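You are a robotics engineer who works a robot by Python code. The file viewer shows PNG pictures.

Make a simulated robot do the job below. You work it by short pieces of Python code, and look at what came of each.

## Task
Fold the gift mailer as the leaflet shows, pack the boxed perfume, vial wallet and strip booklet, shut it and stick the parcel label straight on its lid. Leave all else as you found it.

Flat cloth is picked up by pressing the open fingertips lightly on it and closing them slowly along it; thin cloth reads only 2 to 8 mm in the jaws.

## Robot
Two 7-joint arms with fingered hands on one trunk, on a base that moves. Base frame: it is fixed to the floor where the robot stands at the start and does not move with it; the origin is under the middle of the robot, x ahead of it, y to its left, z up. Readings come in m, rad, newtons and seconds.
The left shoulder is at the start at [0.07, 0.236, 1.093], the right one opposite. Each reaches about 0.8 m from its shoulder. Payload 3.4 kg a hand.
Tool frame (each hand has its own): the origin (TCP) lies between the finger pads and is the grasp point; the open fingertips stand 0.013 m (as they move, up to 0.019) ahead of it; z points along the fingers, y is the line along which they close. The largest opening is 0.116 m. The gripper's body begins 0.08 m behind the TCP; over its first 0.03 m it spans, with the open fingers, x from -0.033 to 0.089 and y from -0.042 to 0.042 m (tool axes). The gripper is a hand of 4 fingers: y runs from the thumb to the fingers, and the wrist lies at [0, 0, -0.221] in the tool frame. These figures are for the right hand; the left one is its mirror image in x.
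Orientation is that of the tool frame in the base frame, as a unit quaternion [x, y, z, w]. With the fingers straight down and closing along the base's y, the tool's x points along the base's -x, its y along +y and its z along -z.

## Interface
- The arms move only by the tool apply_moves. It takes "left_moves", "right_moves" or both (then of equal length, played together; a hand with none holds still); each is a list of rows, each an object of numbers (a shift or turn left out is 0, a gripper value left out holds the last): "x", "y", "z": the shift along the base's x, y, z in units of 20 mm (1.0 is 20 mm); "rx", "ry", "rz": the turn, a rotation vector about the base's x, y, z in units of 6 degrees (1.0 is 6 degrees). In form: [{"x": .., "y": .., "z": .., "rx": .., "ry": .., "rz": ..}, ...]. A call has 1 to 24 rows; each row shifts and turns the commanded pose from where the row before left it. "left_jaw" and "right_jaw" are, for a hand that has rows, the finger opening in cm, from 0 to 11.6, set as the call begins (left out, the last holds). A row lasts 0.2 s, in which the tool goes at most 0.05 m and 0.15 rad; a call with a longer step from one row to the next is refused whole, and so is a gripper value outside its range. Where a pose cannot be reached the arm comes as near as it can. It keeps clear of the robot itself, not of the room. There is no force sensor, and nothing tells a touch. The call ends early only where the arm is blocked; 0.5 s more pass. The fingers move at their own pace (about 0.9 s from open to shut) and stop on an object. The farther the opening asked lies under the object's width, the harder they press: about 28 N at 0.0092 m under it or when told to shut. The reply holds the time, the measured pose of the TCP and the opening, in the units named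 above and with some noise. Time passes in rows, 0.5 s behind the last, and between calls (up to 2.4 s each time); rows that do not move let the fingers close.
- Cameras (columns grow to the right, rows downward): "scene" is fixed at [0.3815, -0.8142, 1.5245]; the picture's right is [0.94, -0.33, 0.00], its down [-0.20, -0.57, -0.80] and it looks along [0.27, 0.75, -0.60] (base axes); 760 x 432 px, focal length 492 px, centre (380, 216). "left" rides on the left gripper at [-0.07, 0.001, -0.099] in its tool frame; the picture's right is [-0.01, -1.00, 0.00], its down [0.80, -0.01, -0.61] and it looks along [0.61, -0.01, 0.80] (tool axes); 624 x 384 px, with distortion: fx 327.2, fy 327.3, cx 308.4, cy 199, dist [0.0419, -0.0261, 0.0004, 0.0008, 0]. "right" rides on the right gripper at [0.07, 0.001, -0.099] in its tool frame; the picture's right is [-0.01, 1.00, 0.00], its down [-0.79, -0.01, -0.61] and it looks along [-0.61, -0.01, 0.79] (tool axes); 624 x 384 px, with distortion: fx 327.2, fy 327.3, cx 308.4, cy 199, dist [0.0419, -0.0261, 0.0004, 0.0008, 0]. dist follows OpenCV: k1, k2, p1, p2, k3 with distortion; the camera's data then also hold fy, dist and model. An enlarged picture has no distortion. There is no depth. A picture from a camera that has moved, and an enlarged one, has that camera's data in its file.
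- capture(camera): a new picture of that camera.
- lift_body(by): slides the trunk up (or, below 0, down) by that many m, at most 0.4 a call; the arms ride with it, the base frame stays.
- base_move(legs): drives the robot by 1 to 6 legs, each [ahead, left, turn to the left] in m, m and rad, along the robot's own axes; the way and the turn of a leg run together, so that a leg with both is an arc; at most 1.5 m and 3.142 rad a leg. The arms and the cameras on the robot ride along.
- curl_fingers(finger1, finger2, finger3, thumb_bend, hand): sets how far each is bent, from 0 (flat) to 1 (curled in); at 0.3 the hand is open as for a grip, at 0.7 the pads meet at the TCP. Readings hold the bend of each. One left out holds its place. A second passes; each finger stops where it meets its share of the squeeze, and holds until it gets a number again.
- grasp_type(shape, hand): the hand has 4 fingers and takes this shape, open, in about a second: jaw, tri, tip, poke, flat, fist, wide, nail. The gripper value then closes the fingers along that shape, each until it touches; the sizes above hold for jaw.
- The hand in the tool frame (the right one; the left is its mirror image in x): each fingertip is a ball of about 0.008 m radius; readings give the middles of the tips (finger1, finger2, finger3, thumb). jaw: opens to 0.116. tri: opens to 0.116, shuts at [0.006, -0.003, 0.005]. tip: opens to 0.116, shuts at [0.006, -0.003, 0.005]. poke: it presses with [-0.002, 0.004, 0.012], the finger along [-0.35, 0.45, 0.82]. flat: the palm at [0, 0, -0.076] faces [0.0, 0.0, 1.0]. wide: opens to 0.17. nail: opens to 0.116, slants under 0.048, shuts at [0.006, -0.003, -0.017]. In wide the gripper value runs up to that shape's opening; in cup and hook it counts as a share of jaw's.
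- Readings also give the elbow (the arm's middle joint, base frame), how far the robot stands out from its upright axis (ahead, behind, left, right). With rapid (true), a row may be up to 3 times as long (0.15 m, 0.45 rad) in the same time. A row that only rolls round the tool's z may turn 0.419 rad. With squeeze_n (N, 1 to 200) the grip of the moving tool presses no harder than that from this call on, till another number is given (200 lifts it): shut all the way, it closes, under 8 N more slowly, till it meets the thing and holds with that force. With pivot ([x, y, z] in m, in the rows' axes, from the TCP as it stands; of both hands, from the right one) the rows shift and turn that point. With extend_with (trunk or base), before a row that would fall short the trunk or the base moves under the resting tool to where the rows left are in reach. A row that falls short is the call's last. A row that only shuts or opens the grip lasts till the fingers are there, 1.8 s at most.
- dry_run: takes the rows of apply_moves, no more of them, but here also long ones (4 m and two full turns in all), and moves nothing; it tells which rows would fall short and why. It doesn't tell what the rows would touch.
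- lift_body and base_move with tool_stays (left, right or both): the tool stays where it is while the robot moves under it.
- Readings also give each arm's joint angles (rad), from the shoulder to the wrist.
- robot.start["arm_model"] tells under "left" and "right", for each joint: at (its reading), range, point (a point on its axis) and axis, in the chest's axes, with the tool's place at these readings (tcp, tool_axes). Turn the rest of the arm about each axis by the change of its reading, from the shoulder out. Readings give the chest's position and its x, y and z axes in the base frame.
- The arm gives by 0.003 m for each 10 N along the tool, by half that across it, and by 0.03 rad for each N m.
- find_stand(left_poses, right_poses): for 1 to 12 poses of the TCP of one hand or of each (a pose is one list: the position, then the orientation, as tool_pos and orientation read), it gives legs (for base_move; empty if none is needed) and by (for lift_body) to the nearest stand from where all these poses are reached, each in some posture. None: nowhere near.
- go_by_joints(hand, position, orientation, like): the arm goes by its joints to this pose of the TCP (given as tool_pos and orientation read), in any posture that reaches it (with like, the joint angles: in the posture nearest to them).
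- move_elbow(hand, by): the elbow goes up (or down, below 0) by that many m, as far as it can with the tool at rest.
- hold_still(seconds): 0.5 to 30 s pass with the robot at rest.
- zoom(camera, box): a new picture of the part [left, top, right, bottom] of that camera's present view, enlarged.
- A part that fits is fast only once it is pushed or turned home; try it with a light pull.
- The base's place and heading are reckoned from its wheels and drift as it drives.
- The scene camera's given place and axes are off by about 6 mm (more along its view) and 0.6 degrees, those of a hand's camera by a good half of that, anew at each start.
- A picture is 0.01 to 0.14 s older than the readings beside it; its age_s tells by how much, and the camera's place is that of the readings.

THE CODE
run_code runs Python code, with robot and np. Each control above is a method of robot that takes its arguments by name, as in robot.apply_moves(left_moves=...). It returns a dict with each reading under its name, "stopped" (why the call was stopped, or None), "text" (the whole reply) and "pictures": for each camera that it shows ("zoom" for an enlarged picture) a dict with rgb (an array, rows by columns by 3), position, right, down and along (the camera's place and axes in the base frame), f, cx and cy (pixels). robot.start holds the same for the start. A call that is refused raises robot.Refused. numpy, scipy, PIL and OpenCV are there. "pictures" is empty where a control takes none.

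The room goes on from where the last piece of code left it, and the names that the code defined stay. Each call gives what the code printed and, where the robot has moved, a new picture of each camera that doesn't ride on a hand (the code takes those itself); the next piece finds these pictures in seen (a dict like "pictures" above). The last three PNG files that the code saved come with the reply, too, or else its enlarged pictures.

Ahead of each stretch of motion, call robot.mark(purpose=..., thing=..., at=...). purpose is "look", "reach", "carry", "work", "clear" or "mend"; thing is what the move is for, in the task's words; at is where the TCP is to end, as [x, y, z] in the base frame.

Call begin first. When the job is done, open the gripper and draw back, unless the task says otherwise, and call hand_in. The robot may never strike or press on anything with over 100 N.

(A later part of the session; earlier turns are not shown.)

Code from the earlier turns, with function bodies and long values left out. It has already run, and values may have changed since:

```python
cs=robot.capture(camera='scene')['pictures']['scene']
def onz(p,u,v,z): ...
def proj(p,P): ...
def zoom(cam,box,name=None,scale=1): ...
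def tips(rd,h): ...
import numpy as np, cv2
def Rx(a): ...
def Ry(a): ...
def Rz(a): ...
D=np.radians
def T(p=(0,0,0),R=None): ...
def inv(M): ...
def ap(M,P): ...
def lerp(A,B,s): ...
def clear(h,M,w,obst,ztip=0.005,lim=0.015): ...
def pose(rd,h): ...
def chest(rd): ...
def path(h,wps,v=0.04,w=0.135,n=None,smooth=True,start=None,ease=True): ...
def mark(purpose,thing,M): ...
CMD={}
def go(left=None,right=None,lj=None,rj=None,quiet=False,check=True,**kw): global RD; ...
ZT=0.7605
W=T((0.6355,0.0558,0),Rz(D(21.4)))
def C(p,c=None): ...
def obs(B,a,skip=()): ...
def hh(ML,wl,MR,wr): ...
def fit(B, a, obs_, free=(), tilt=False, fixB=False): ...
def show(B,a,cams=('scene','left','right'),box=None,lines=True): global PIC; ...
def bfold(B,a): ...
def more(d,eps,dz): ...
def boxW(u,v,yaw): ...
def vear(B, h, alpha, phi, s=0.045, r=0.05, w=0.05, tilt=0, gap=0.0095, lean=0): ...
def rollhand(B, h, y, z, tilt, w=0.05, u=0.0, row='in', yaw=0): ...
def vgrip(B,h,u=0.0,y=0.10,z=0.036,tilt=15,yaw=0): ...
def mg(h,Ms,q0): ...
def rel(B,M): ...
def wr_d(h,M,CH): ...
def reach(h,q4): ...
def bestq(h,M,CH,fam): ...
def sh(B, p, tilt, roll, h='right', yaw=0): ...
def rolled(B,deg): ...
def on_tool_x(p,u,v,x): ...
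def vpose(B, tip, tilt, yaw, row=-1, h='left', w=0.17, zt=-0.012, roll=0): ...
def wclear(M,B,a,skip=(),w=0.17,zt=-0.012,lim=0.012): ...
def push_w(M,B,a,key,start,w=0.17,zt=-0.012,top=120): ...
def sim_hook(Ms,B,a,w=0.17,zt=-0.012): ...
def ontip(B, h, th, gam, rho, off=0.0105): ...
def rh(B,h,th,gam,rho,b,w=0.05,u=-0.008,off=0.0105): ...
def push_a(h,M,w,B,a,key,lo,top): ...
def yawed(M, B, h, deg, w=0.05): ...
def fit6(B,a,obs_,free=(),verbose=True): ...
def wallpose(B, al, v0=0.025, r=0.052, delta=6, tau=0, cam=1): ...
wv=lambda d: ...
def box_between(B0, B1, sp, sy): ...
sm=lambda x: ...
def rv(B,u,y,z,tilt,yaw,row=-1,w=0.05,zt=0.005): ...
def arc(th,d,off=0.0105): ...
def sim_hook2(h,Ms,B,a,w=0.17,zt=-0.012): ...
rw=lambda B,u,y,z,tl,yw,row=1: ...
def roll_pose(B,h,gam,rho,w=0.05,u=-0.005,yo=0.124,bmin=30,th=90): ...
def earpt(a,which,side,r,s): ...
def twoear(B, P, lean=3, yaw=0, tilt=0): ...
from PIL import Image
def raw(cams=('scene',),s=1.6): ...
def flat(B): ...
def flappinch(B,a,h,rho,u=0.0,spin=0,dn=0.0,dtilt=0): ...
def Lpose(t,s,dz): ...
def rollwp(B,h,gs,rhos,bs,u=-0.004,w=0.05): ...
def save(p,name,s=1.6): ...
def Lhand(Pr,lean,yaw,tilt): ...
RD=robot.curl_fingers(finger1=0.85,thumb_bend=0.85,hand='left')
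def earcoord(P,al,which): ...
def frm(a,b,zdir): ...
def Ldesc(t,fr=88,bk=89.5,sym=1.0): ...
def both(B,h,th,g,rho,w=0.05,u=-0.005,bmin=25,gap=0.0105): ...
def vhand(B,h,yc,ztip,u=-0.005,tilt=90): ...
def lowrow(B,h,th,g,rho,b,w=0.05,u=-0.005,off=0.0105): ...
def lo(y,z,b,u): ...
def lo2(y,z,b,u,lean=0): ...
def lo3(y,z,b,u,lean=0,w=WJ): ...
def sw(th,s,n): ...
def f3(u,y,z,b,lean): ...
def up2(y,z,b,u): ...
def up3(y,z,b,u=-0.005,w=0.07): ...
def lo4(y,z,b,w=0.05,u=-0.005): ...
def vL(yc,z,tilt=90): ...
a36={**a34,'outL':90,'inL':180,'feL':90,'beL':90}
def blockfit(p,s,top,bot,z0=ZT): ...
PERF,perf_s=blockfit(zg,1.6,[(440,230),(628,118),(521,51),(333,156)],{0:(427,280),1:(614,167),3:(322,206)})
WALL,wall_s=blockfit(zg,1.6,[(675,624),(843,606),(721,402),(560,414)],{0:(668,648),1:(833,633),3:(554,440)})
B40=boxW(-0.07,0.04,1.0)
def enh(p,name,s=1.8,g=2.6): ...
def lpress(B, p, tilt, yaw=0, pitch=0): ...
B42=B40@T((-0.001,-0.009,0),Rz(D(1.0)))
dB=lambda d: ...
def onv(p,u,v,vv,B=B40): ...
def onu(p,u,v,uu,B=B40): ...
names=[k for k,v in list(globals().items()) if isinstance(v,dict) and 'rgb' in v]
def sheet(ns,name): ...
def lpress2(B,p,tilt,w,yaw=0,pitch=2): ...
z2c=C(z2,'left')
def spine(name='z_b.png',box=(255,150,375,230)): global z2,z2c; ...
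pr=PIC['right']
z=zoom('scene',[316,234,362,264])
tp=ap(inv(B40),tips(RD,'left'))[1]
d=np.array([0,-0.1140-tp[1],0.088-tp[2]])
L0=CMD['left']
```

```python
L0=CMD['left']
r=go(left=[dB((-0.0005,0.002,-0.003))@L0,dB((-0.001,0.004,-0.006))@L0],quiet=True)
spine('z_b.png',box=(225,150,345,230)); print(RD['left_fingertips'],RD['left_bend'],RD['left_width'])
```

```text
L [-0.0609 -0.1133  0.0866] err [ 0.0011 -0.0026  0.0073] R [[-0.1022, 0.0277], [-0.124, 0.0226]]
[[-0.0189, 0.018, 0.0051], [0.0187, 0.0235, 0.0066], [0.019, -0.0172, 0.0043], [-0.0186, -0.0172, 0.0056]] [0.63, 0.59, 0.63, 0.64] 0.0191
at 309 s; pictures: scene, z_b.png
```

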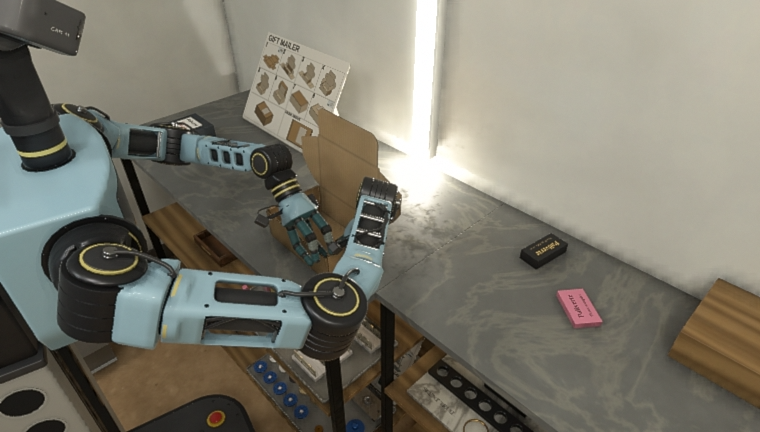

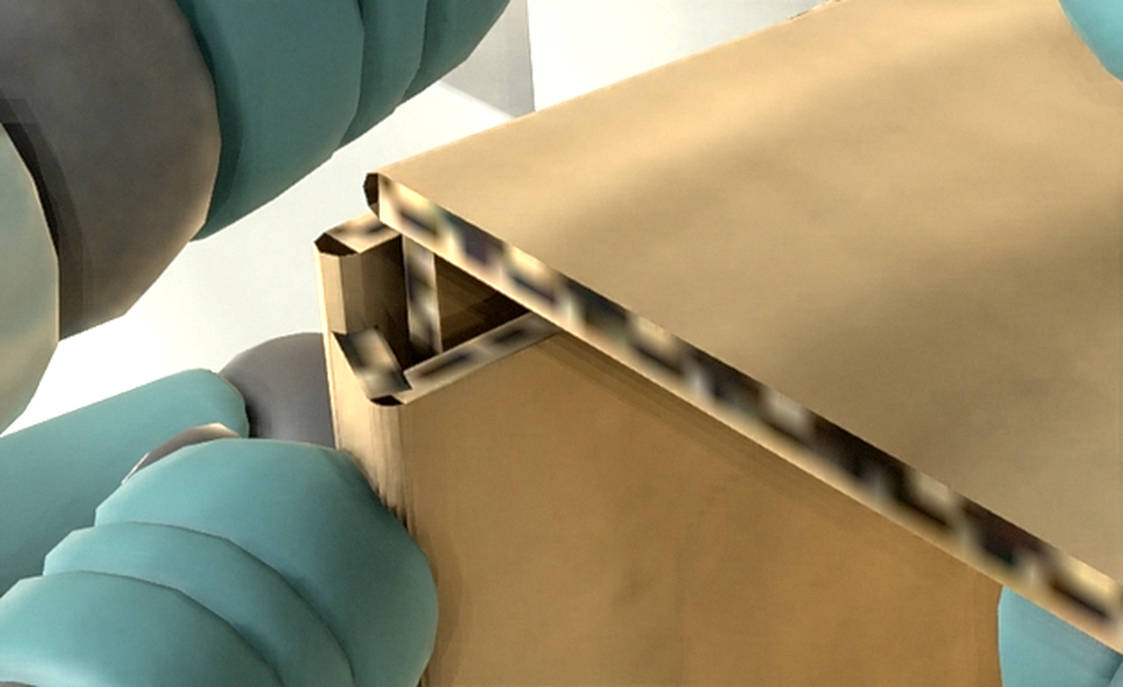

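```python
L0=CMD['left']
r=go(left=[dB((0,0.0015,-0.0035))@L0],quiet=True)
spine('z_b.png',box=(225,150,345,230)); print(RD['left_fingertips'],RD['left_bend'],RD['left_width'])
```

```text
L [-0.0619 -0.1116  0.0854] err [ 0.0008 -0.0035  0.0095] R [[-0.1023, 0.0275], [-0.1241, 0.0224]]
[[-0.0189, 0.018, 0.0051], [0.0181, 0.0227, 0.0059], [0.019, -0.0172, 0.0043], [-0.0186, -0.0172, 0.0056]] [0.63, 0.59, 0.63, 0.64] 0.0191
at 310 s; pictures: scene, z_b.png
```

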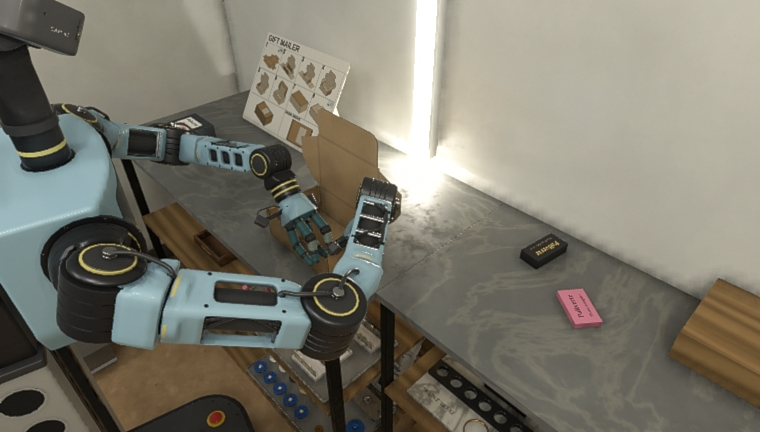

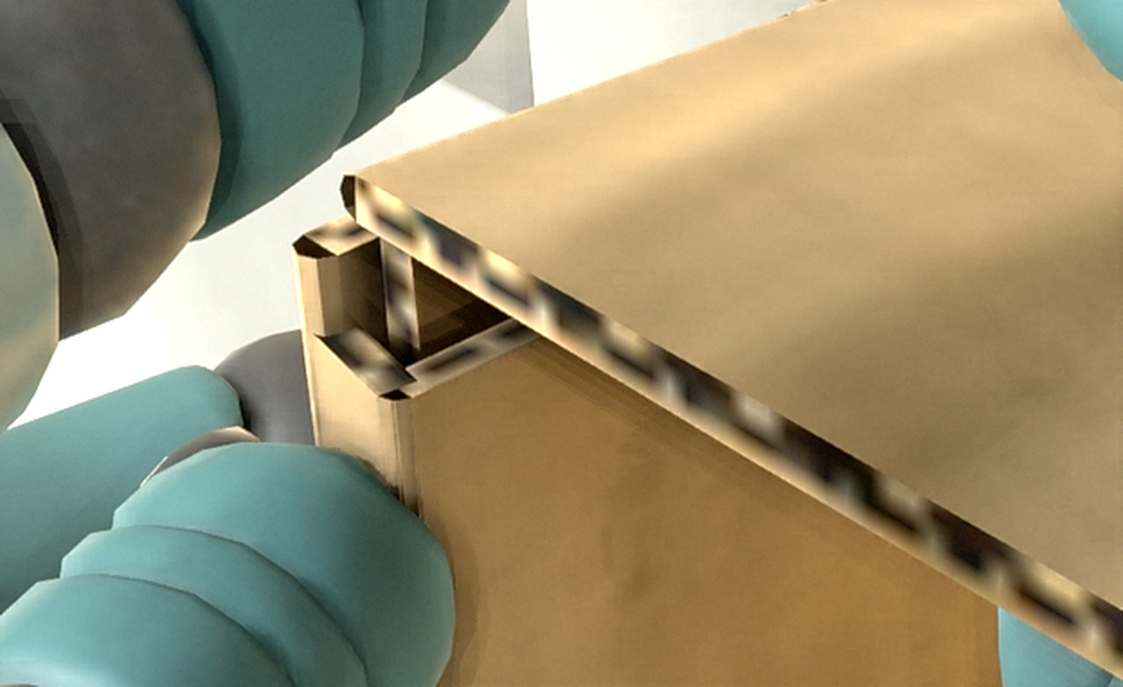

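```python
def tilt(a,b,p=None):
    p=p or z2c
    A=onu(p,a[0]/1.8,a[1]/1.8,-0.0715); Bq=onu(p,b[0]/1.8,b[1]/1.8,-0.0715); d=Bq-A
    print(np.round(A,4),np.round(Bq,4),'tilt',round(np.degrees(np.arctan2(d[2],d[1])),1),'len',round(np.linalg.norm(d),4))
tilt((316,336),(380,397)); tilt((358,328),(414,383)); tilt((412,398),(540,338))
```

```text
[-0.0715 -0.118   0.0791] [-0.0715 -0.1119  0.0801] tilt 8.8 len 0.0062
[-0.0715 -0.1172  0.0773] [-0.0715 -0.1117  0.0783] tilt 10.0 len 0.0055
[-0.0715 -0.1108  0.0791] [-0.0715 -0.1105  0.0717] tilt -87.0 len 0.0074
at 310 s; pictures: none, as the robot has not moved
```

```python
L0=CMD['left']
r=go(left=[dB((0,0.0,-0.002))@L0],quiet=True)
spine('z_a.png',box=(225,150,345,230))
r=go(right=[CMD['right']]*2,rj=0.036,quiet=True)
spine('z_b.png',box=(225,150,345,230))
```

```text
L [-0.0618 -0.1116  0.0854] err [ 0.0009 -0.0035  0.0114] R [[-0.1023, 0.0274], [-0.1241, 0.0223]]
L [-0.0605 -0.109   0.0841] err [ 0.001  -0.0037  0.0115] R [[-0.0967, 0.0312], [-0.1465, 0.0157]]
at 313 s; pictures: scene, z_a.png, z_b.png
```

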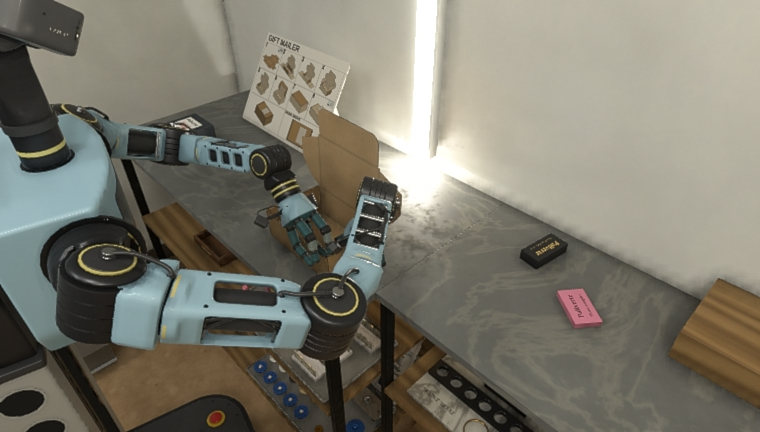

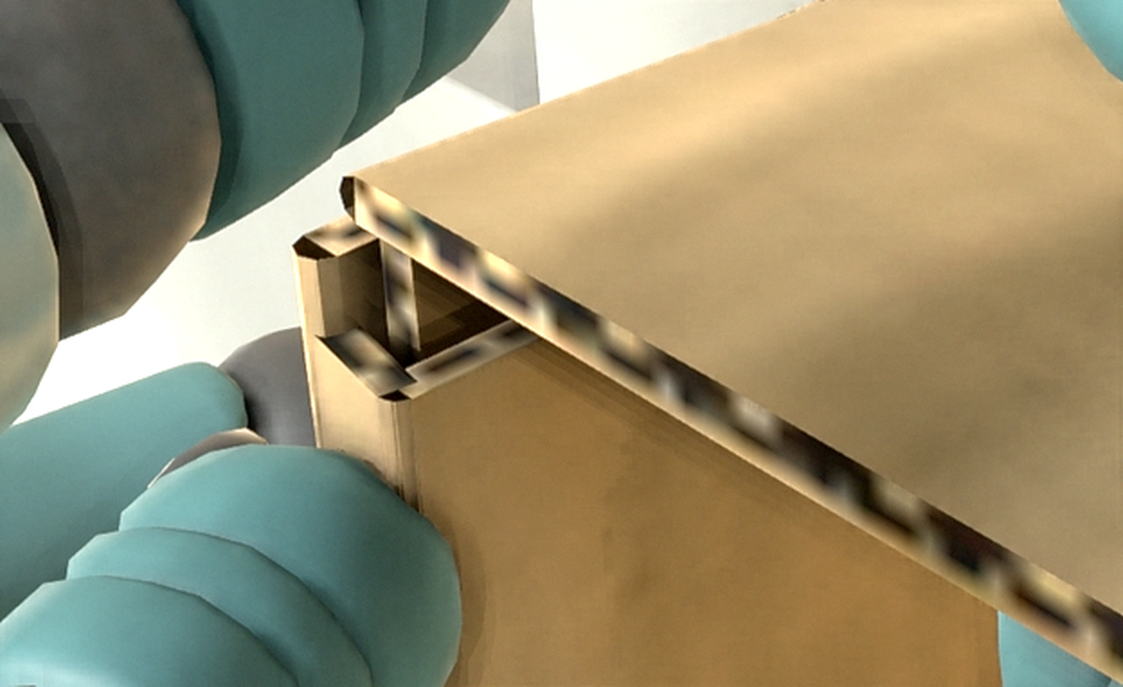

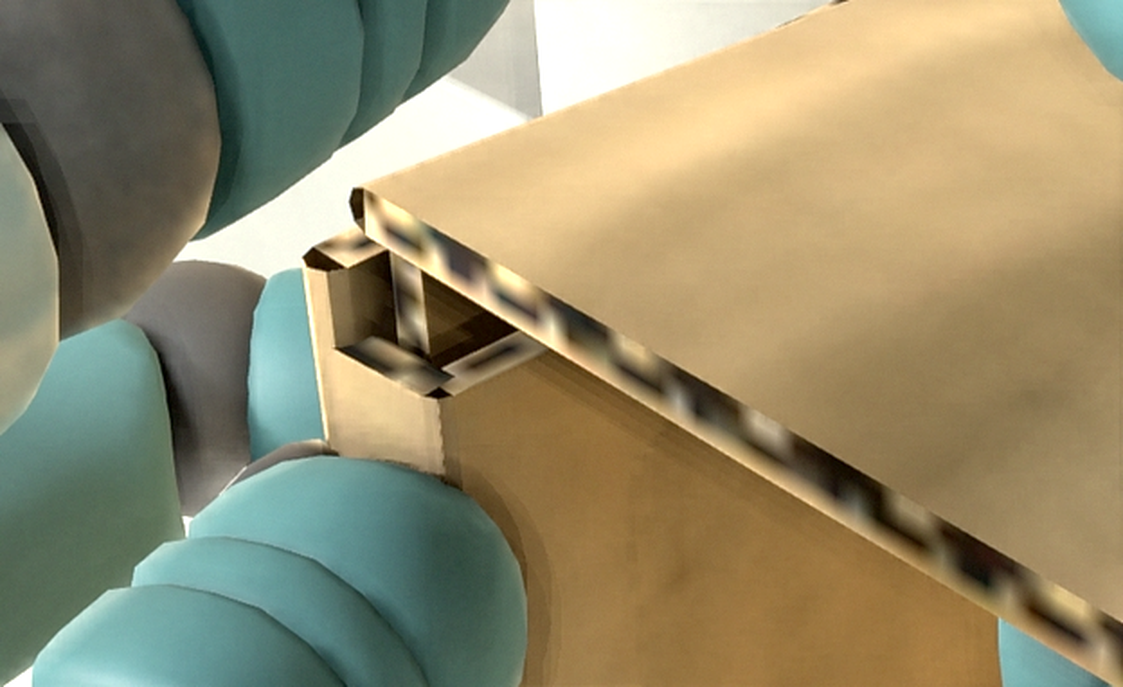

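```python
L0=CMD['left']
La=dB((0,-0.003,0.012))@L0; Lb=dB((0,-0.002,0.024))@L0; Lc=dB((0,0.006,0.032))@L0
mark('clear','gift mailer',Lc)
r=go(left=[lerp(L0,La,0.5),La,Lb,Lc],quiet=True)
spine('z_b.png',box=(255,150,375,230))
show(B42,a36,('right',),lines=False)
```

```text
L [-0.0594 -0.0898  0.0991] err [ 0.0017 -0.0007  0.0014] R [[-0.0942, 0.0321], [-0.144, 0.0166]]
at 314 s; pictures: scene, z_b.png, v_right.png
```

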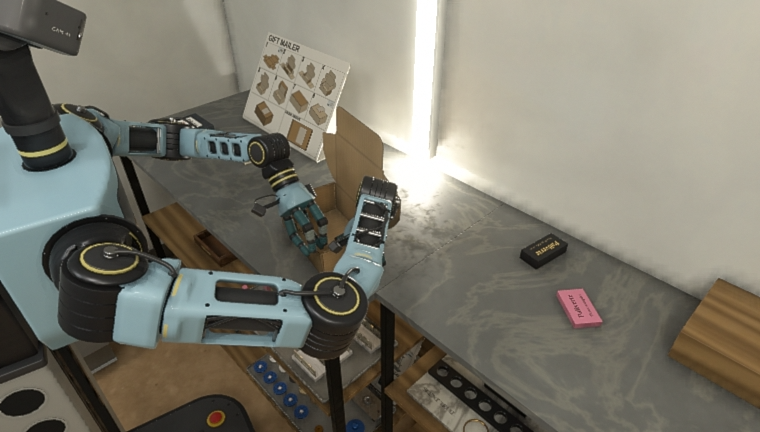

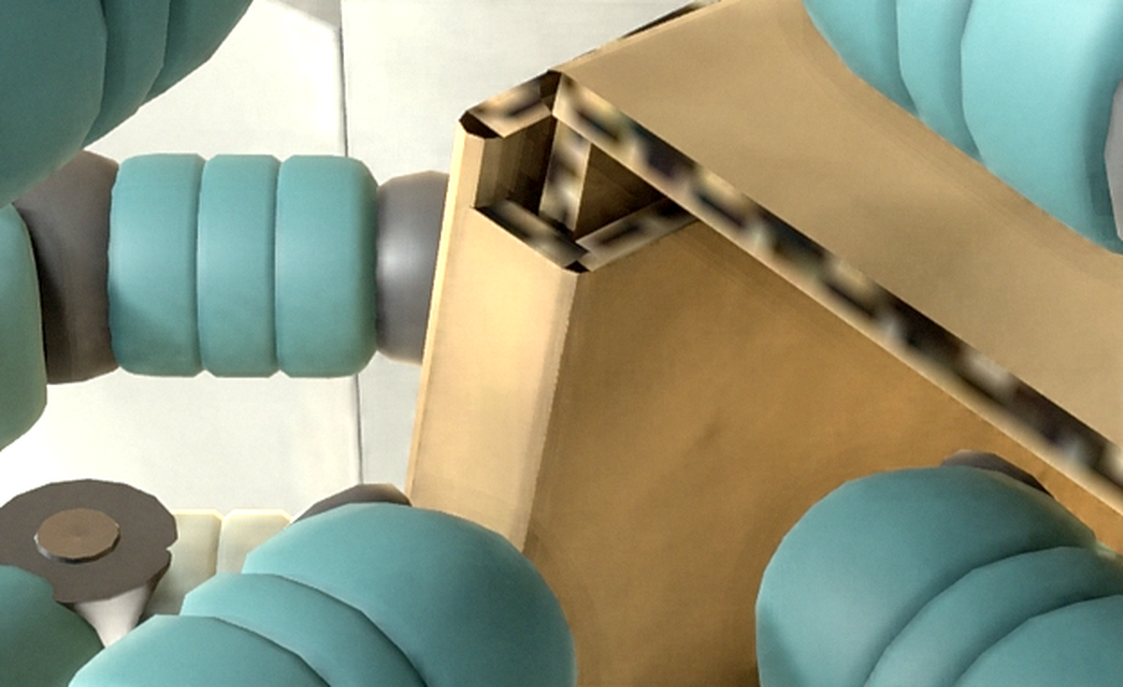

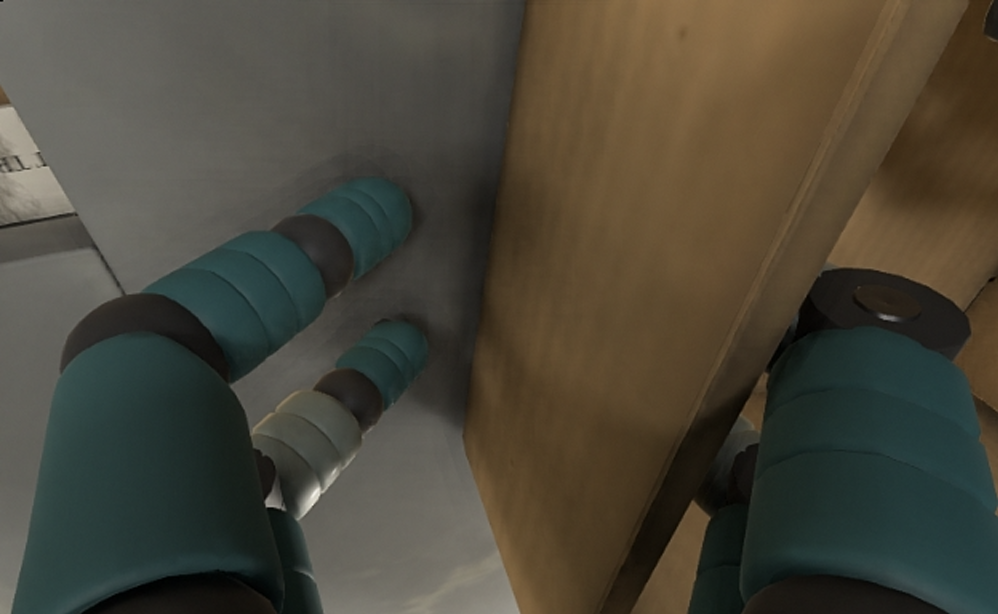

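```python
B43=B42@T((0.0,0.008,0),Rz(D(-9)))
show(B43,a36,('scene','left','right'),box=[250,95,430,300])
```

```text
at 314 s; pictures: v_scene.png, v_left.png, v_right.png
```

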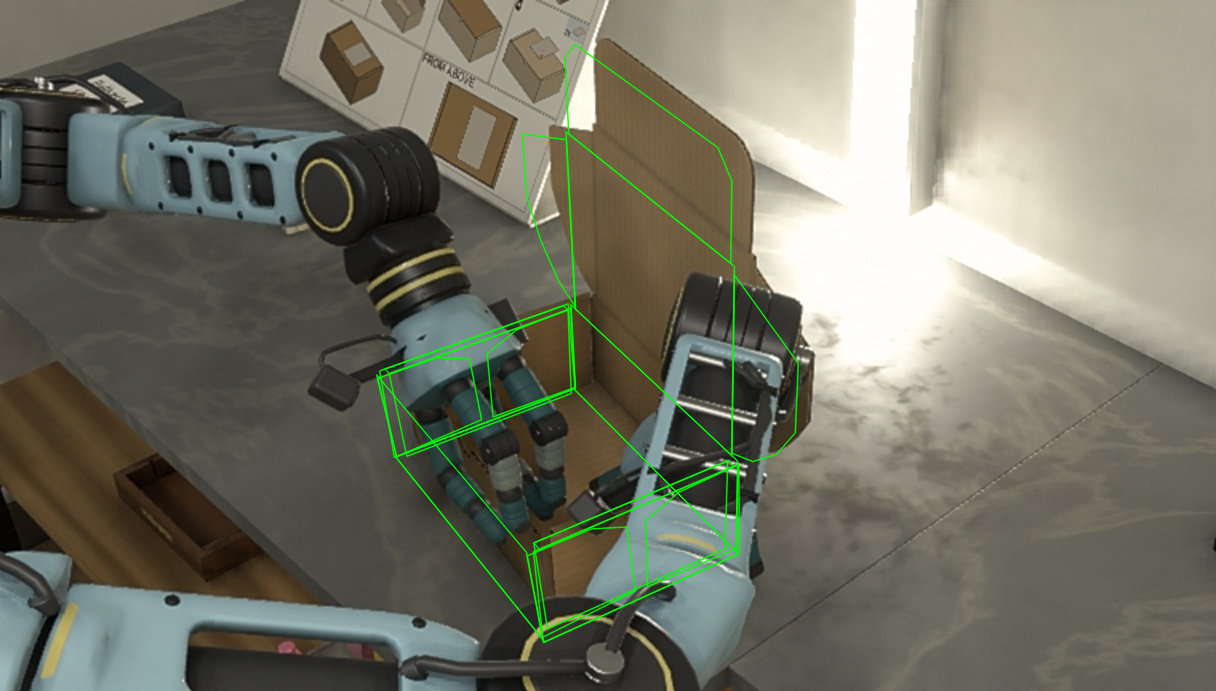

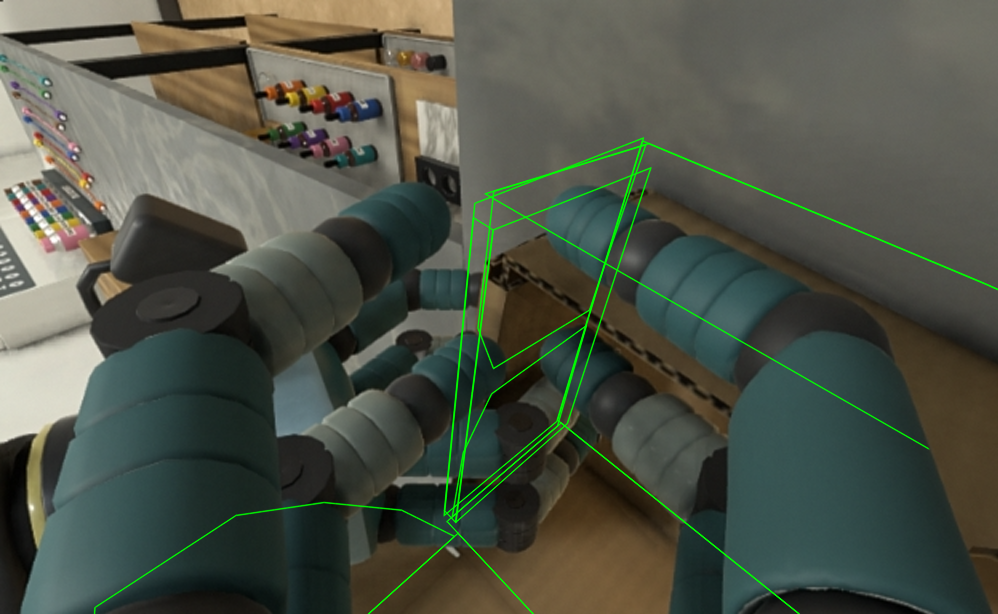

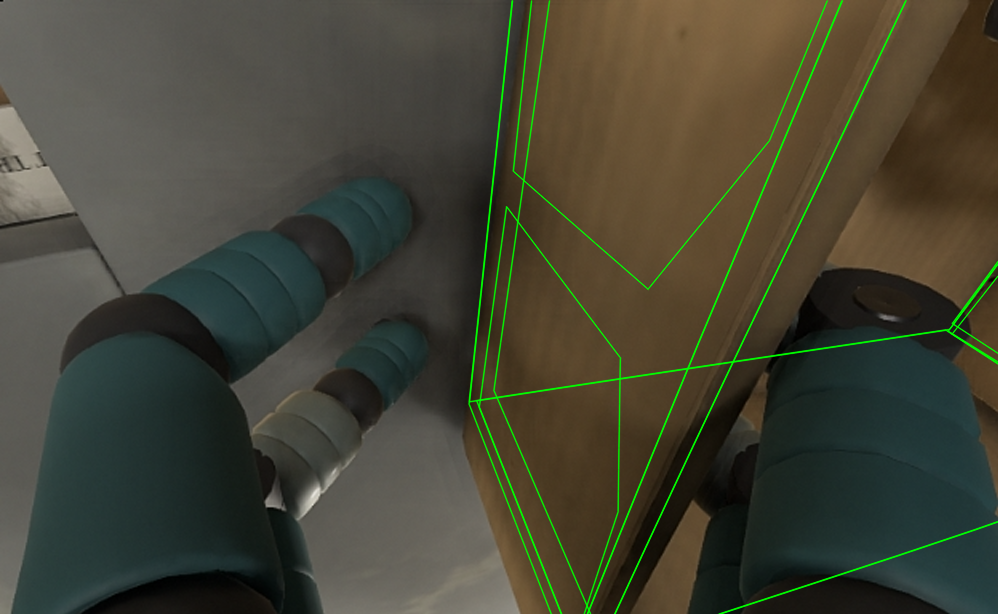

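```python
a43=dict(a36)
O=[(PIC['right'],1.6,'floorBR',(464,437)),(PIC['left'],1.6,'frontTopR',(502,256)),(PIC['scene'],1.6,'backTopL',(589,294)),(PIC['scene'],1.6,'lidTopR',(753,257)),(PIC['scene'],1.6,'lidTopL',(593,127)),(PIC['left'],1.6,'floorFR',(640,190))]
res=fit(B43@T((0.017,0,0)),a43,O,free=('front','back'))
print(res)
```

```text
box W [-0.0532  0.0391  0.7605] yaw -8.4 tilt [-0. -0.] {'front': 85.9, 'back': 88.5, 'lid': 0.0, 'beR': 90.0, 'inR': 180.0, 'feR': 90.0, 'feL': 90.0, 'beL': 90.0, 'outL': 90.0, 'inL': 180.0, 'outR': 90.0}
resid mm {'floorBR': 3.0, 'frontTopR': 3.0, 'backTopL': 3.4, 'lidTopR': 0.9, 'lidTopL': 3.1, 'floorFR': 0.6}
(array([[ 9.74437421e-01, -2.24659104e-01, -9.80471984e-09,
         5.71717697e-01],
       [ 2.24659104e-01,  9.74437421e-01,  7.09753125e-09,
         7.28239487e-02],
       [ 7.95956090e-09, -9.11881962e-09,  1.00000000e+00,
         7.60499817e-01],
       [ 0.00000000e+00,  0.00000000e+00,  0.00000000e+00,
         1.00000000e+00]]), {'front': np.float64(85.91355243202091), 'back': np.float64(88.48007833746982), 'lid': 0, 'beR': 90, 'inR': 180, 'feR': 90, 'feL': 90, 'beL': 90, 'outL': 90, 'inL': 180, 'outR': 90})
at 314 s; pictures: none, as the robot has not moved
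```

```python
B44,a44=res
pb=zoom('scene',[100,330,400,432]); save(pb,'z_a.png',1.8)
im=Image.fromarray(cs['rgb']).crop((0,216,380,432)).resize((1368,777),Image.LANCZOS); im.save('z_b.png')
print(robot.start['stands out'], robot.start['chest position'])
```

```text
[0.507, 0.263, 0.552, 0.571] [0.002, -0.0006, 1.0932]
at 314 s; pictures: z_a.png, z_b.png
```

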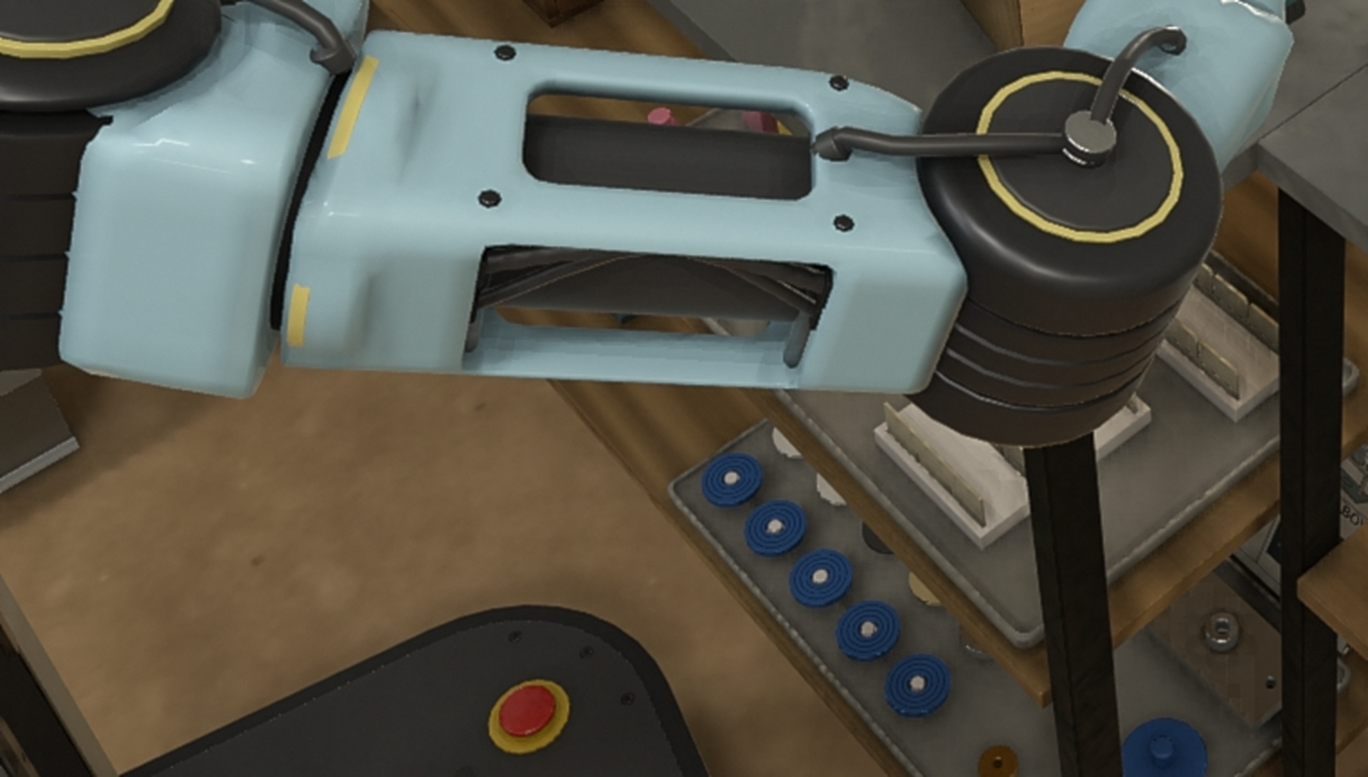

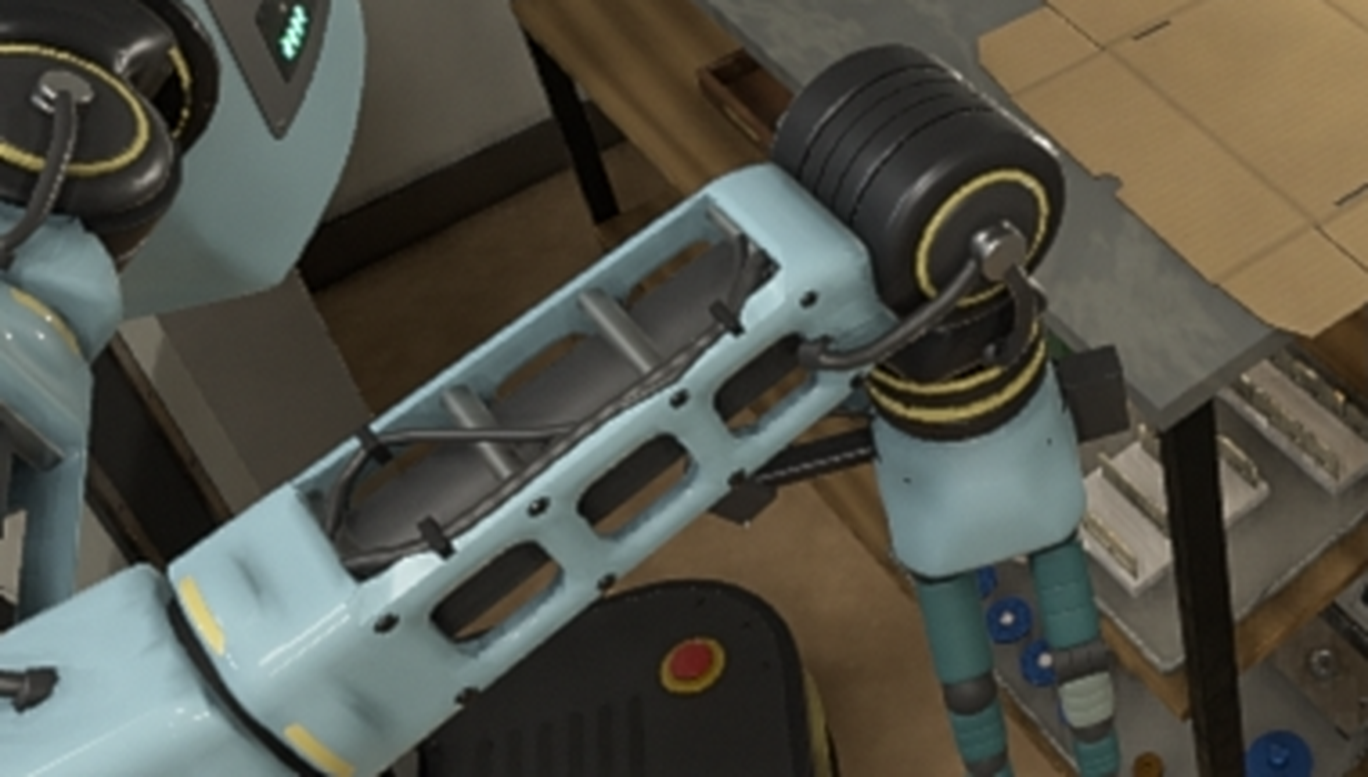

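```python
pbc=C(pb,'scene'); csc=C(cs,'scene')
BASE1=T((0.0902,-0.104,0),Rz(0.212))
for z_ in (0.15,0.2,0.25,0.3,0.35):
    a=onz(csc,692/3.6,216+665/3.6,z_); b=ap(inv(BASE1),onz(pbc,528/1.8,716/1.8,z_))
    print(z_,np.round(a,3),np.round(b,3),'front',[np.round(onz(csc,u/3.6,216+v/3.6,z_)[:2],3).tolist() for u,v in [(800,680),(812,770),(832,770)]],'left',np.round(ap(inv(BASE1),onz(pbc,300/1.8,695/1.8,z_))[:2],3))
pz=zoom('scene',[360,280,660,432]); save(pz,'z_a.png',1.8); pzc=C(pz,'scene')
```

```text
0.15 [0.117 0.194 0.15 ] [0.134 0.188 0.15 ] front [[0.204, 0.148], [0.205, 0.062], [0.221, 0.056]] left [0.009 0.283]
0.2 [0.127 0.157 0.2  ] [0.134 0.154 0.2  ] front [[0.21, 0.113], [0.212, 0.029], [0.227, 0.024]] left [0.014 0.245]
0.25 [0.137 0.12  0.25 ] [0.134 0.119 0.25 ] front [[0.217, 0.077], [0.218, -0.003], [0.233, -0.008]] left [0.018 0.207]
0.3 [0.146 0.083 0.3  ] [0.134 0.084 0.3  ] front [[0.223, 0.042], [0.225, -0.035], [0.239, -0.04]] left [0.023 0.169]
0.35 [0.156 0.046 0.35 ] [0.134 0.05  0.35 ] front [[0.23, 0.007], [0.231, -0.067], [0.244, -0.072]] left [0.027 0.131]
at 314 s; pictures: z_a.png
```

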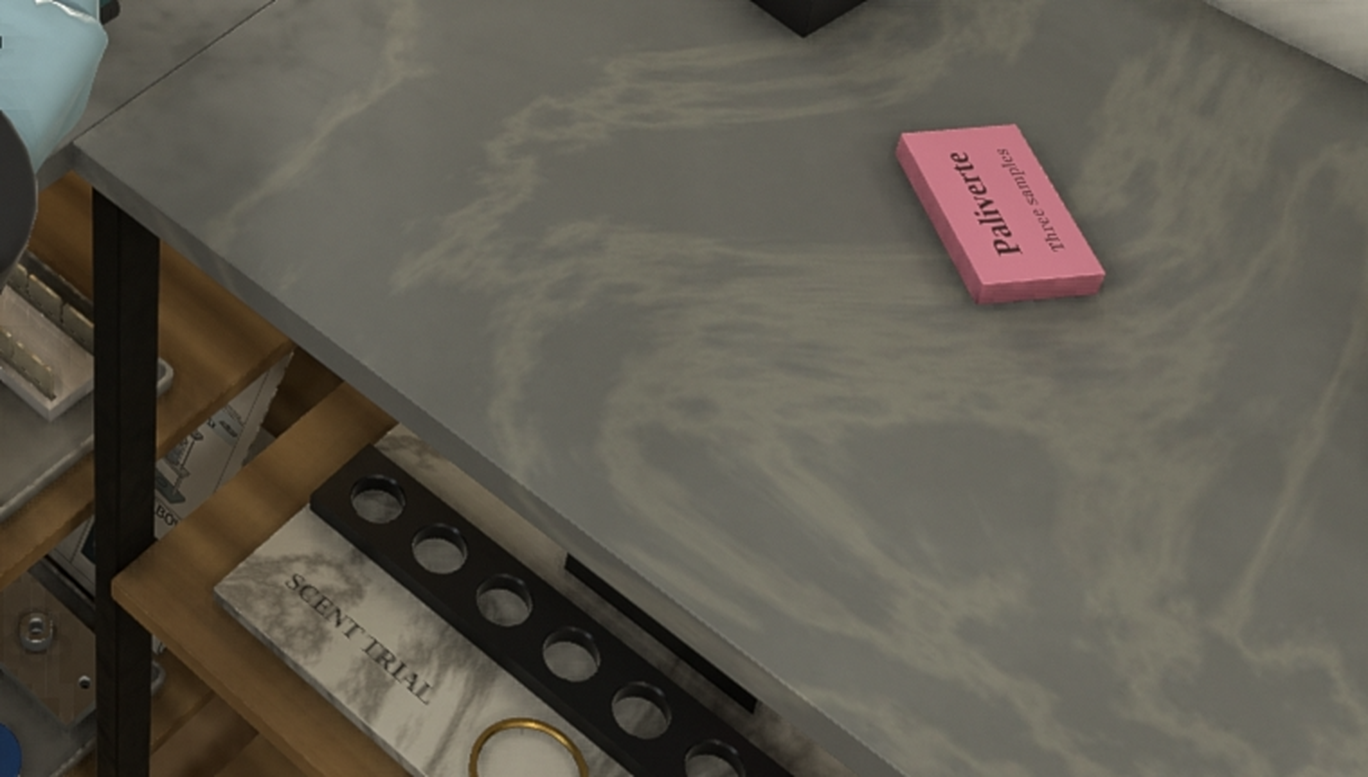

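```python
print([np.round(ap(inv(W),onz(pzc,u/1.8,v/1.8,ZT))[:2],3) for u,v in [(75,143),(490,458),(910,777)]])
from shapely.geometry import Polygon
```

```text
[array([-0.083, -0.16 ]), array([-0.07 , -0.404]), array([-0.06 , -0.591])]
Traceback (most recent call last):
  File "code281", line 3, in <module>
    from shapely.geometry import Polygon
ModuleNotFoundError: No module named 'shapely'
at 314 s; pictures: none, as the robot has not moved
```

```python
TP=[np.array([(-0.2288,-0.165),(0.382,-0.138),(0.334,0.984),(-0.278,0.957)]),np.array([(-0.082,-0.158),(-0.04,-1.2),(0.429,-1.2),(0.382,-0.138)])]
def edgepts(P,n=120): return np.vstack([np.linspace(P[i],P[(i+1)%4],n) for i in range(4)])
EP=np.vstack([edgepts(p) for p in TP])
def base_clear(u,v,hd):
    q=(EP-[u,v])@Rz(D(hd))[:2,:2]
    d=np.abs(q)-np.array([0.24-0.07,0.24-0.07])
    return (np.linalg.norm(np.maximum(d,0),axis=1)+np.minimum(d.max(1),0)-0.07).min()
def chW(u,v,hd,z=1.094): return W@T((u,v,z),Rz(D(hd)))
def tophand(h,M,tilt,z,dx=0.0,cam='near'):
    # M: item frame (x = long axis, pointing away from the robot); hand leans toward the robot by tilt
    R=np.diag([1,-1,-1.]) if (h=='left')==(cam=='near') else np.diag([-1,1,-1.])
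    return M@T((dx,0,z),Ry(D(-tilt))@R)
PERFx=PERF.copy(); WALLx=WALL@T((0,0,0),Rz(D(90)))
print(np.round((inv(W)@PERFx)[:2,0],2),np.round((inv(W)@WALLx)[:2,0],2),np.round((inv(W)@tophand('left',PERFx,15,0.02))[:3,:3],2))
out=[]
for hd in range(-12,21,4):
  for u in np.arange(-0.44,-0.33,0.01):
    for v in np.arange(-0.60,-0.40,0.02):
        c=base_clear(u,v,hd)
        if c<0.045: continue
        CHn=chW(u,v,hd)
        def need(h,M,z,dx):
            for t in range(0,40,2):
                if wr_d(h,tophand(h,M,t,z,dx),CHn)<0.552: return t
            return 99
        tp_,tw_=need('left',PERFx,0.02,-0.005),need('right',WALLx,0.015,0)
        out.append((max(tp_,tw_+6),tp_,tw_,hd,round(u,2),round(v,2),round(c,3)))
out.sort(); 
for o in out[:25]: print(o)
```

```text
[ 1.   -0.09] [0.57 0.82] [[ 0.96 -0.09  0.26]
 [-0.09 -1.   -0.02]
 [ 0.26  0.   -0.97]]
(14, 10, 8, 0, np.float64(-0.36), np.float64(-0.52), np.float64(0.046))
(14, 12, 8, 0, np.float64(-0.37), np.float64(-0.5), np.float64(0.055))
(14, 14, 0, 4, np.float64(-0.36), np.float64(-0.5), np.float64(0.047))
(14, 14, 2, 0, np.float64(-0.37), np.float64(-0.46), np.float64(0.053))
(14, 14, 4, 4, np.float64(-0.36), np.float64(-0.52), np.float64(0.047))
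(14, 14, 6, 0, np.float64(-0.37), np.float64(-0.48), np.float64(0.054))
(14, 14, 6, 4, np.float64(-0.36), np.float64(-0.54), np.float64(0.048))
(16, 12, 10, -4, np.float64(-0.38), np.float64(-0.46), np.float64(0.052))
(16, 12, 10, 0, np.float64(-0.37), np.float64(-0.52), np.float64(0.056))
(16, 14, 10, 4, np.float64(-0.36), np.float64(-0.56), np.float64(0.049))
(16, 16, 0, 4, np.float64(-0.36), np.float64(-0.48), np.float64(0.046))
(16, 16, 6, 0, np.float64(-0.38), np.float64(-0.46), np.float64(0.055))
(16, 16, 6, 4, np.float64(-0.37), np.float64(-0.52), np.float64(0.057))
(16, 16, 8, 0, np.float64(-0.38), np.float64(-0.48), np.float64(0.064))
(16, 16, 8, 4, np.float64(-0.37), np.float64(-0.54), np.float64(0.058))
(16, 16, 10, 0, np.float64(-0.38), np.float64(-0.5), np.float64(0.065))
(18, 10, 12, 0, np.float64(-0.36), np.float64(-0.54), np.float64(0.046))
(18, 14, 12, 4, np.float64(-0.36), np.float64(-0.58), np.float64(0.05))
(18, 16, 12, -4, np.float64(-0.39), np.float64(-0.44), np.float64(0.046))
(18, 16, 12, 4, np.float64(-0.37), np.float64(-0.56), np.float64(0.059))
(18, 18, 0, 4, np.float64(-0.37), np.float64(-0.48), np.float64(0.056))
(18, 18, 2, 4, np.float64(-0.37), np.float64(-0.5), np.float64(0.057))
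(18, 18, 10, 0, np.float64(-0.39), np.float64(-0.48), np.float64(0.074))
(20, 10, 14, 0, np.float64(-0.36), np.float64(-0.56), np.float64(0.047))
(20, 12, 14, -4, np.float64(-0.38), np.float64(-0.48), np.float64(0.053))
at 314 s; pictures: none, as the robot has not moved
```

```python
from PIL import ImageDraw
us=np.linspace(-1.1,0.1,240); vs=np.linspace(0.4,-1.1,300)
UU,VV=np.meshgrid(us[::-1],vs,indexing='ij')
Pw=ap(W,np.stack([UU.ravel(),VV.ravel(),np.zeros(UU.size)],1))
reg=(UU.ravel()>-0.82)&(UU.ravel()<-0.13)&(VV.ravel()<-0.2)&(VV.ravel()>-0.78)
cand=[]
for n in names:
    p=globals()[n]
    try:
        dep=(Pw-np.array(p['position']))@np.array(p['along']); q=proj(p,Pw)
    except Exception as e: continue
    H,Wd=p['rgb'].shape[:2]
    c=(Pw-np.array(p['position'])); tan=np.hypot(c@np.array(p['right']),c@np.array(p['down']))/np.maximum(dep,1e-6)
    ok=(dep>0)&(tan<1.3)&(q[:,0]>=0)&(q[:,0]<Wd-1)&(q[:,1]>=0)&(q[:,1]<H-1)
    fr=ok[reg].mean()
    if fr>0.08: cand.append((fr,n,ok,q))
cand.sort(key=lambda c:-c[0]); print([(round(c[0],2),c[1]) for c in cand])
S=Image.new('RGB',(300*4,240*2))
for i,(fr,n,ok,q) in enumerate(cand[:8]):
    im=np.zeros((UU.size,3),np.uint8); im[ok]=globals()[n]['rgb'][q[ok,1].astype(int),q[ok,0].astype(int)]
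    I=Image.fromarray(im.reshape(240,300,3)); d=ImageDraw.Draw(I); d.text((3,3),n,fill=(255,0,0))
    f=lambda u,v:((0.4-v)/1.5*300,(0.1-u)/1.2*240)
    d.rectangle([f(-0.13,-0.2),f(-0.82,-0.78)],outline=(0,255,0))
    S.paste(I,(300*(i%4),240*(i//4)))
S.save('s1.png')
```

```text
[(np.float64(1.0), 'Lp'), (np.float64(0.99), 'l9'), (np.float64(0.99), 'l8'), (np.float64(0.64), 'l1z'), (np.float64(0.42), 'cr'), (np.float64(0.42), 'pic'), (np.float64(0.3), 'zC'), (np.float64(0.3), 'cl'), (np.float64(0.27), 'r9'), (np.float64(0.1), 'L')]
at 314 s; pictures: s1.png
```

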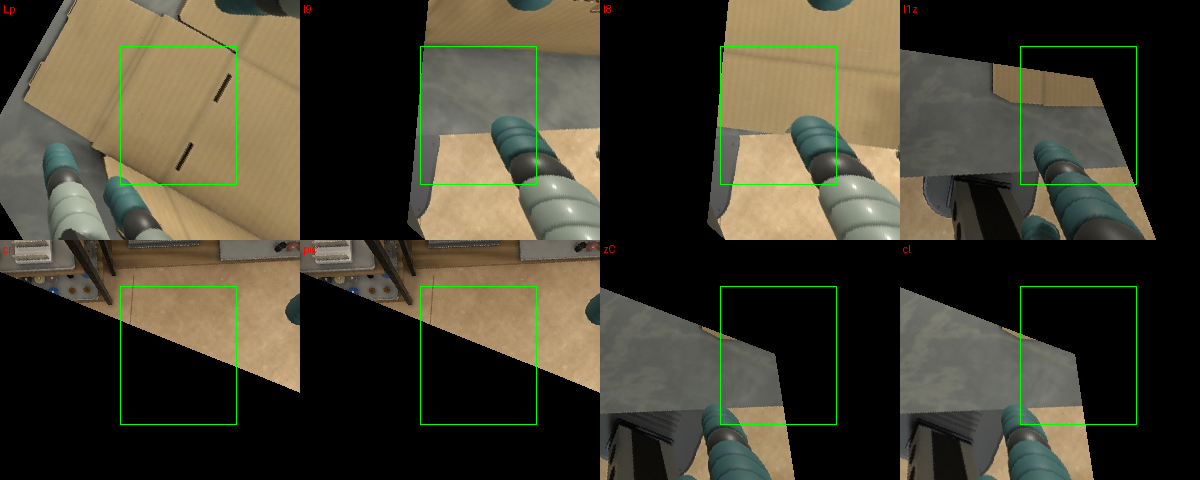

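```python
CH=chest(RD); ob=obs(B44,a44)
RM=pose(RD,'right'); LM=pose(RD,'left')
print(np.round(ap(inv(B44),tips(RD,'right')),4)); print(np.round(ap(inv(B44),tips(RD,'left')),4))
print(clear('right',RM,0.036,ob),clear('left',LM,0.0195,ob))
VL=np.diag([1,-1,-1.]); VR=np.diag([-1,1,-1.])
R1=B44@T((-0.012,-0.113,0.06),Rx(D(10))@Rz(D(4))@VR)
R2=B44@T((-0.02,-0.116,0.115),Rx(D(4))@Rz(D(8))@VR)
# travel poses in chest frame
STAND=(-0.37,-0.49,2.0); CHs=chW(*STAND)
GP=tophand('left',PERFx,15,0.0195,-0.002); GW=tophand('right',WALLx,5,0.0145,0.0)
RtravC=T((0.40,-0.16,-0.155),(inv(CHs)@GW)[:3,:3]); LtravC=T((0.42,0.2,-0.155),(inv(CHs)@GP)[:3,:3])
R3=CH@RtravC
PR_=path('right',[R1,R2,R3],v=0.035)
qR=np.array(RD['right_joint angles']); qL=np.array(RD['left_joint angles'])
print(len(PR_),mg('right',PR_,qR)[0])
for M in PR_: print(np.round((inv(B44)@M)[:3,3],3),clear('right',M,0.04,ob,lim=0.012))
L1=T((0,0,0.03))@CMD['left']
LS=B44@T((-0.005,0.1095-0.028,0.0825+0.008+0.005),VL)
PL_=path('left',[L1,T((0,0,0.02))@lerp(L1,LS,0.7),T((0,0,0.009))@LS],v=0.04)
print(len(PL_),mg('left',PL_,qL)[0])
for M in PL_: print(np.round((inv(B44)@M)[:3,3],3),clear('left',M,0.04,ob,lim=0.012))
```

```text
[[-0.0225 -0.0965  0.0313]
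 [ 0.0159 -0.0916  0.0321]
 [ 0.0229 -0.141   0.0166]
 [-0.015  -0.1467  0.0168]]
[[-0.097  -0.1145  0.1048]
 [-0.0607 -0.0999  0.0991]
 [-0.064  -0.0839  0.0782]
 [-0.1008 -0.09    0.0798]]
[('table', 'f-1-1_2', 7), ('feR', 'f+1+1_2', 5), ('beR', 'f-1+1_2', 11), ('outR', 'f+1+1_0', 7), ('spR', 'f+1+1_0', 2), ('inR', 'f+1+1_2', 1)] [('front', 'f+1-1_1', 4), ('spR', 'f+1+1_2', 15), ('inR', 'f+1-1_2', 14)]
10 ['j6:0.65', 'j6:0.59', 'j6:0.54', 'j6:0.51', 'j6:0.49', 'j6:0.49', 'j6:0.48', 'j6:0.47', 'j4:0.44', 'j4:0.39']
[-0.006 -0.117  0.037] [('feR', 'f+1+1_2', 12), ('inR', 'f+1+1_2', 7)]
[-0.013 -0.113  0.068] []
[-0.017 -0.114  0.1  ] []
[-0.028 -0.121  0.131] []
[-0.043 -0.137  0.151] []
[-0.058 -0.155  0.163] []
[-0.073 -0.175  0.171] []
[-0.088 -0.196  0.175] []
[-0.103 -0.217  0.178] []
[-0.112 -0.23   0.178] []
8 ['j4:0.52', 'j4:0.55', 'j4:0.60', 'j4:0.67', 'j6:0.63', 'j6:0.56', 'j6:0.51', 'j6:0.48']
[-0.083 -0.095  0.116] [('front', 'f+1-1_2', 10)]
[-0.073 -0.074  0.124] []
[-0.061 -0.046  0.124] []
[-0.049 -0.019  0.124] []
[-0.037  0.009  0.124] []
[-0.024  0.037  0.123] []
[-0.012  0.065  0.113] []
[-0.005  0.081  0.105] [('spL', 'f+1-1_2', 10), ('inL', 'f+1-1_2', 12)]
at 314 s; pictures: none, as the robot has not moved
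```

```python
PL2=PL_+[PL_[-1]]*(len(PR_)-len(PL_))
print([hh(a,0.02,b,0.036)[0] for a,b in zip(PL2,PR_)])
mark('reach','gift mailer',LS)
r=go(left=PL2,right=PR_)
show(B44,a44,('scene','left'),box=[255,95,425,290])
```

```text
[12, -1, -8, 13, 49, 94, 150, 193, 222, 237]
left pos [0.5512 0.152  0.866 ] err mm [2.7 0.9 1. ] deg [-0.5  0.1 -0.1] w 0.0184 q [ 1.3   0.63 -1.23  1.61  1.36 -1.74 -0.64]
right pos [ 0.5181 -0.1749  0.9372] err mm [ 3.9  1.5 -1.2] deg [ 0.2  0.1 -0.3] w 0.0366 q [ 1.42  0.92 -1.19  2.12  1.6  -1.75 -1.31]
t 317.0 stopped None chest z 1.096
at 317 s; pictures: scene, v_scene.png, v_left.png
```

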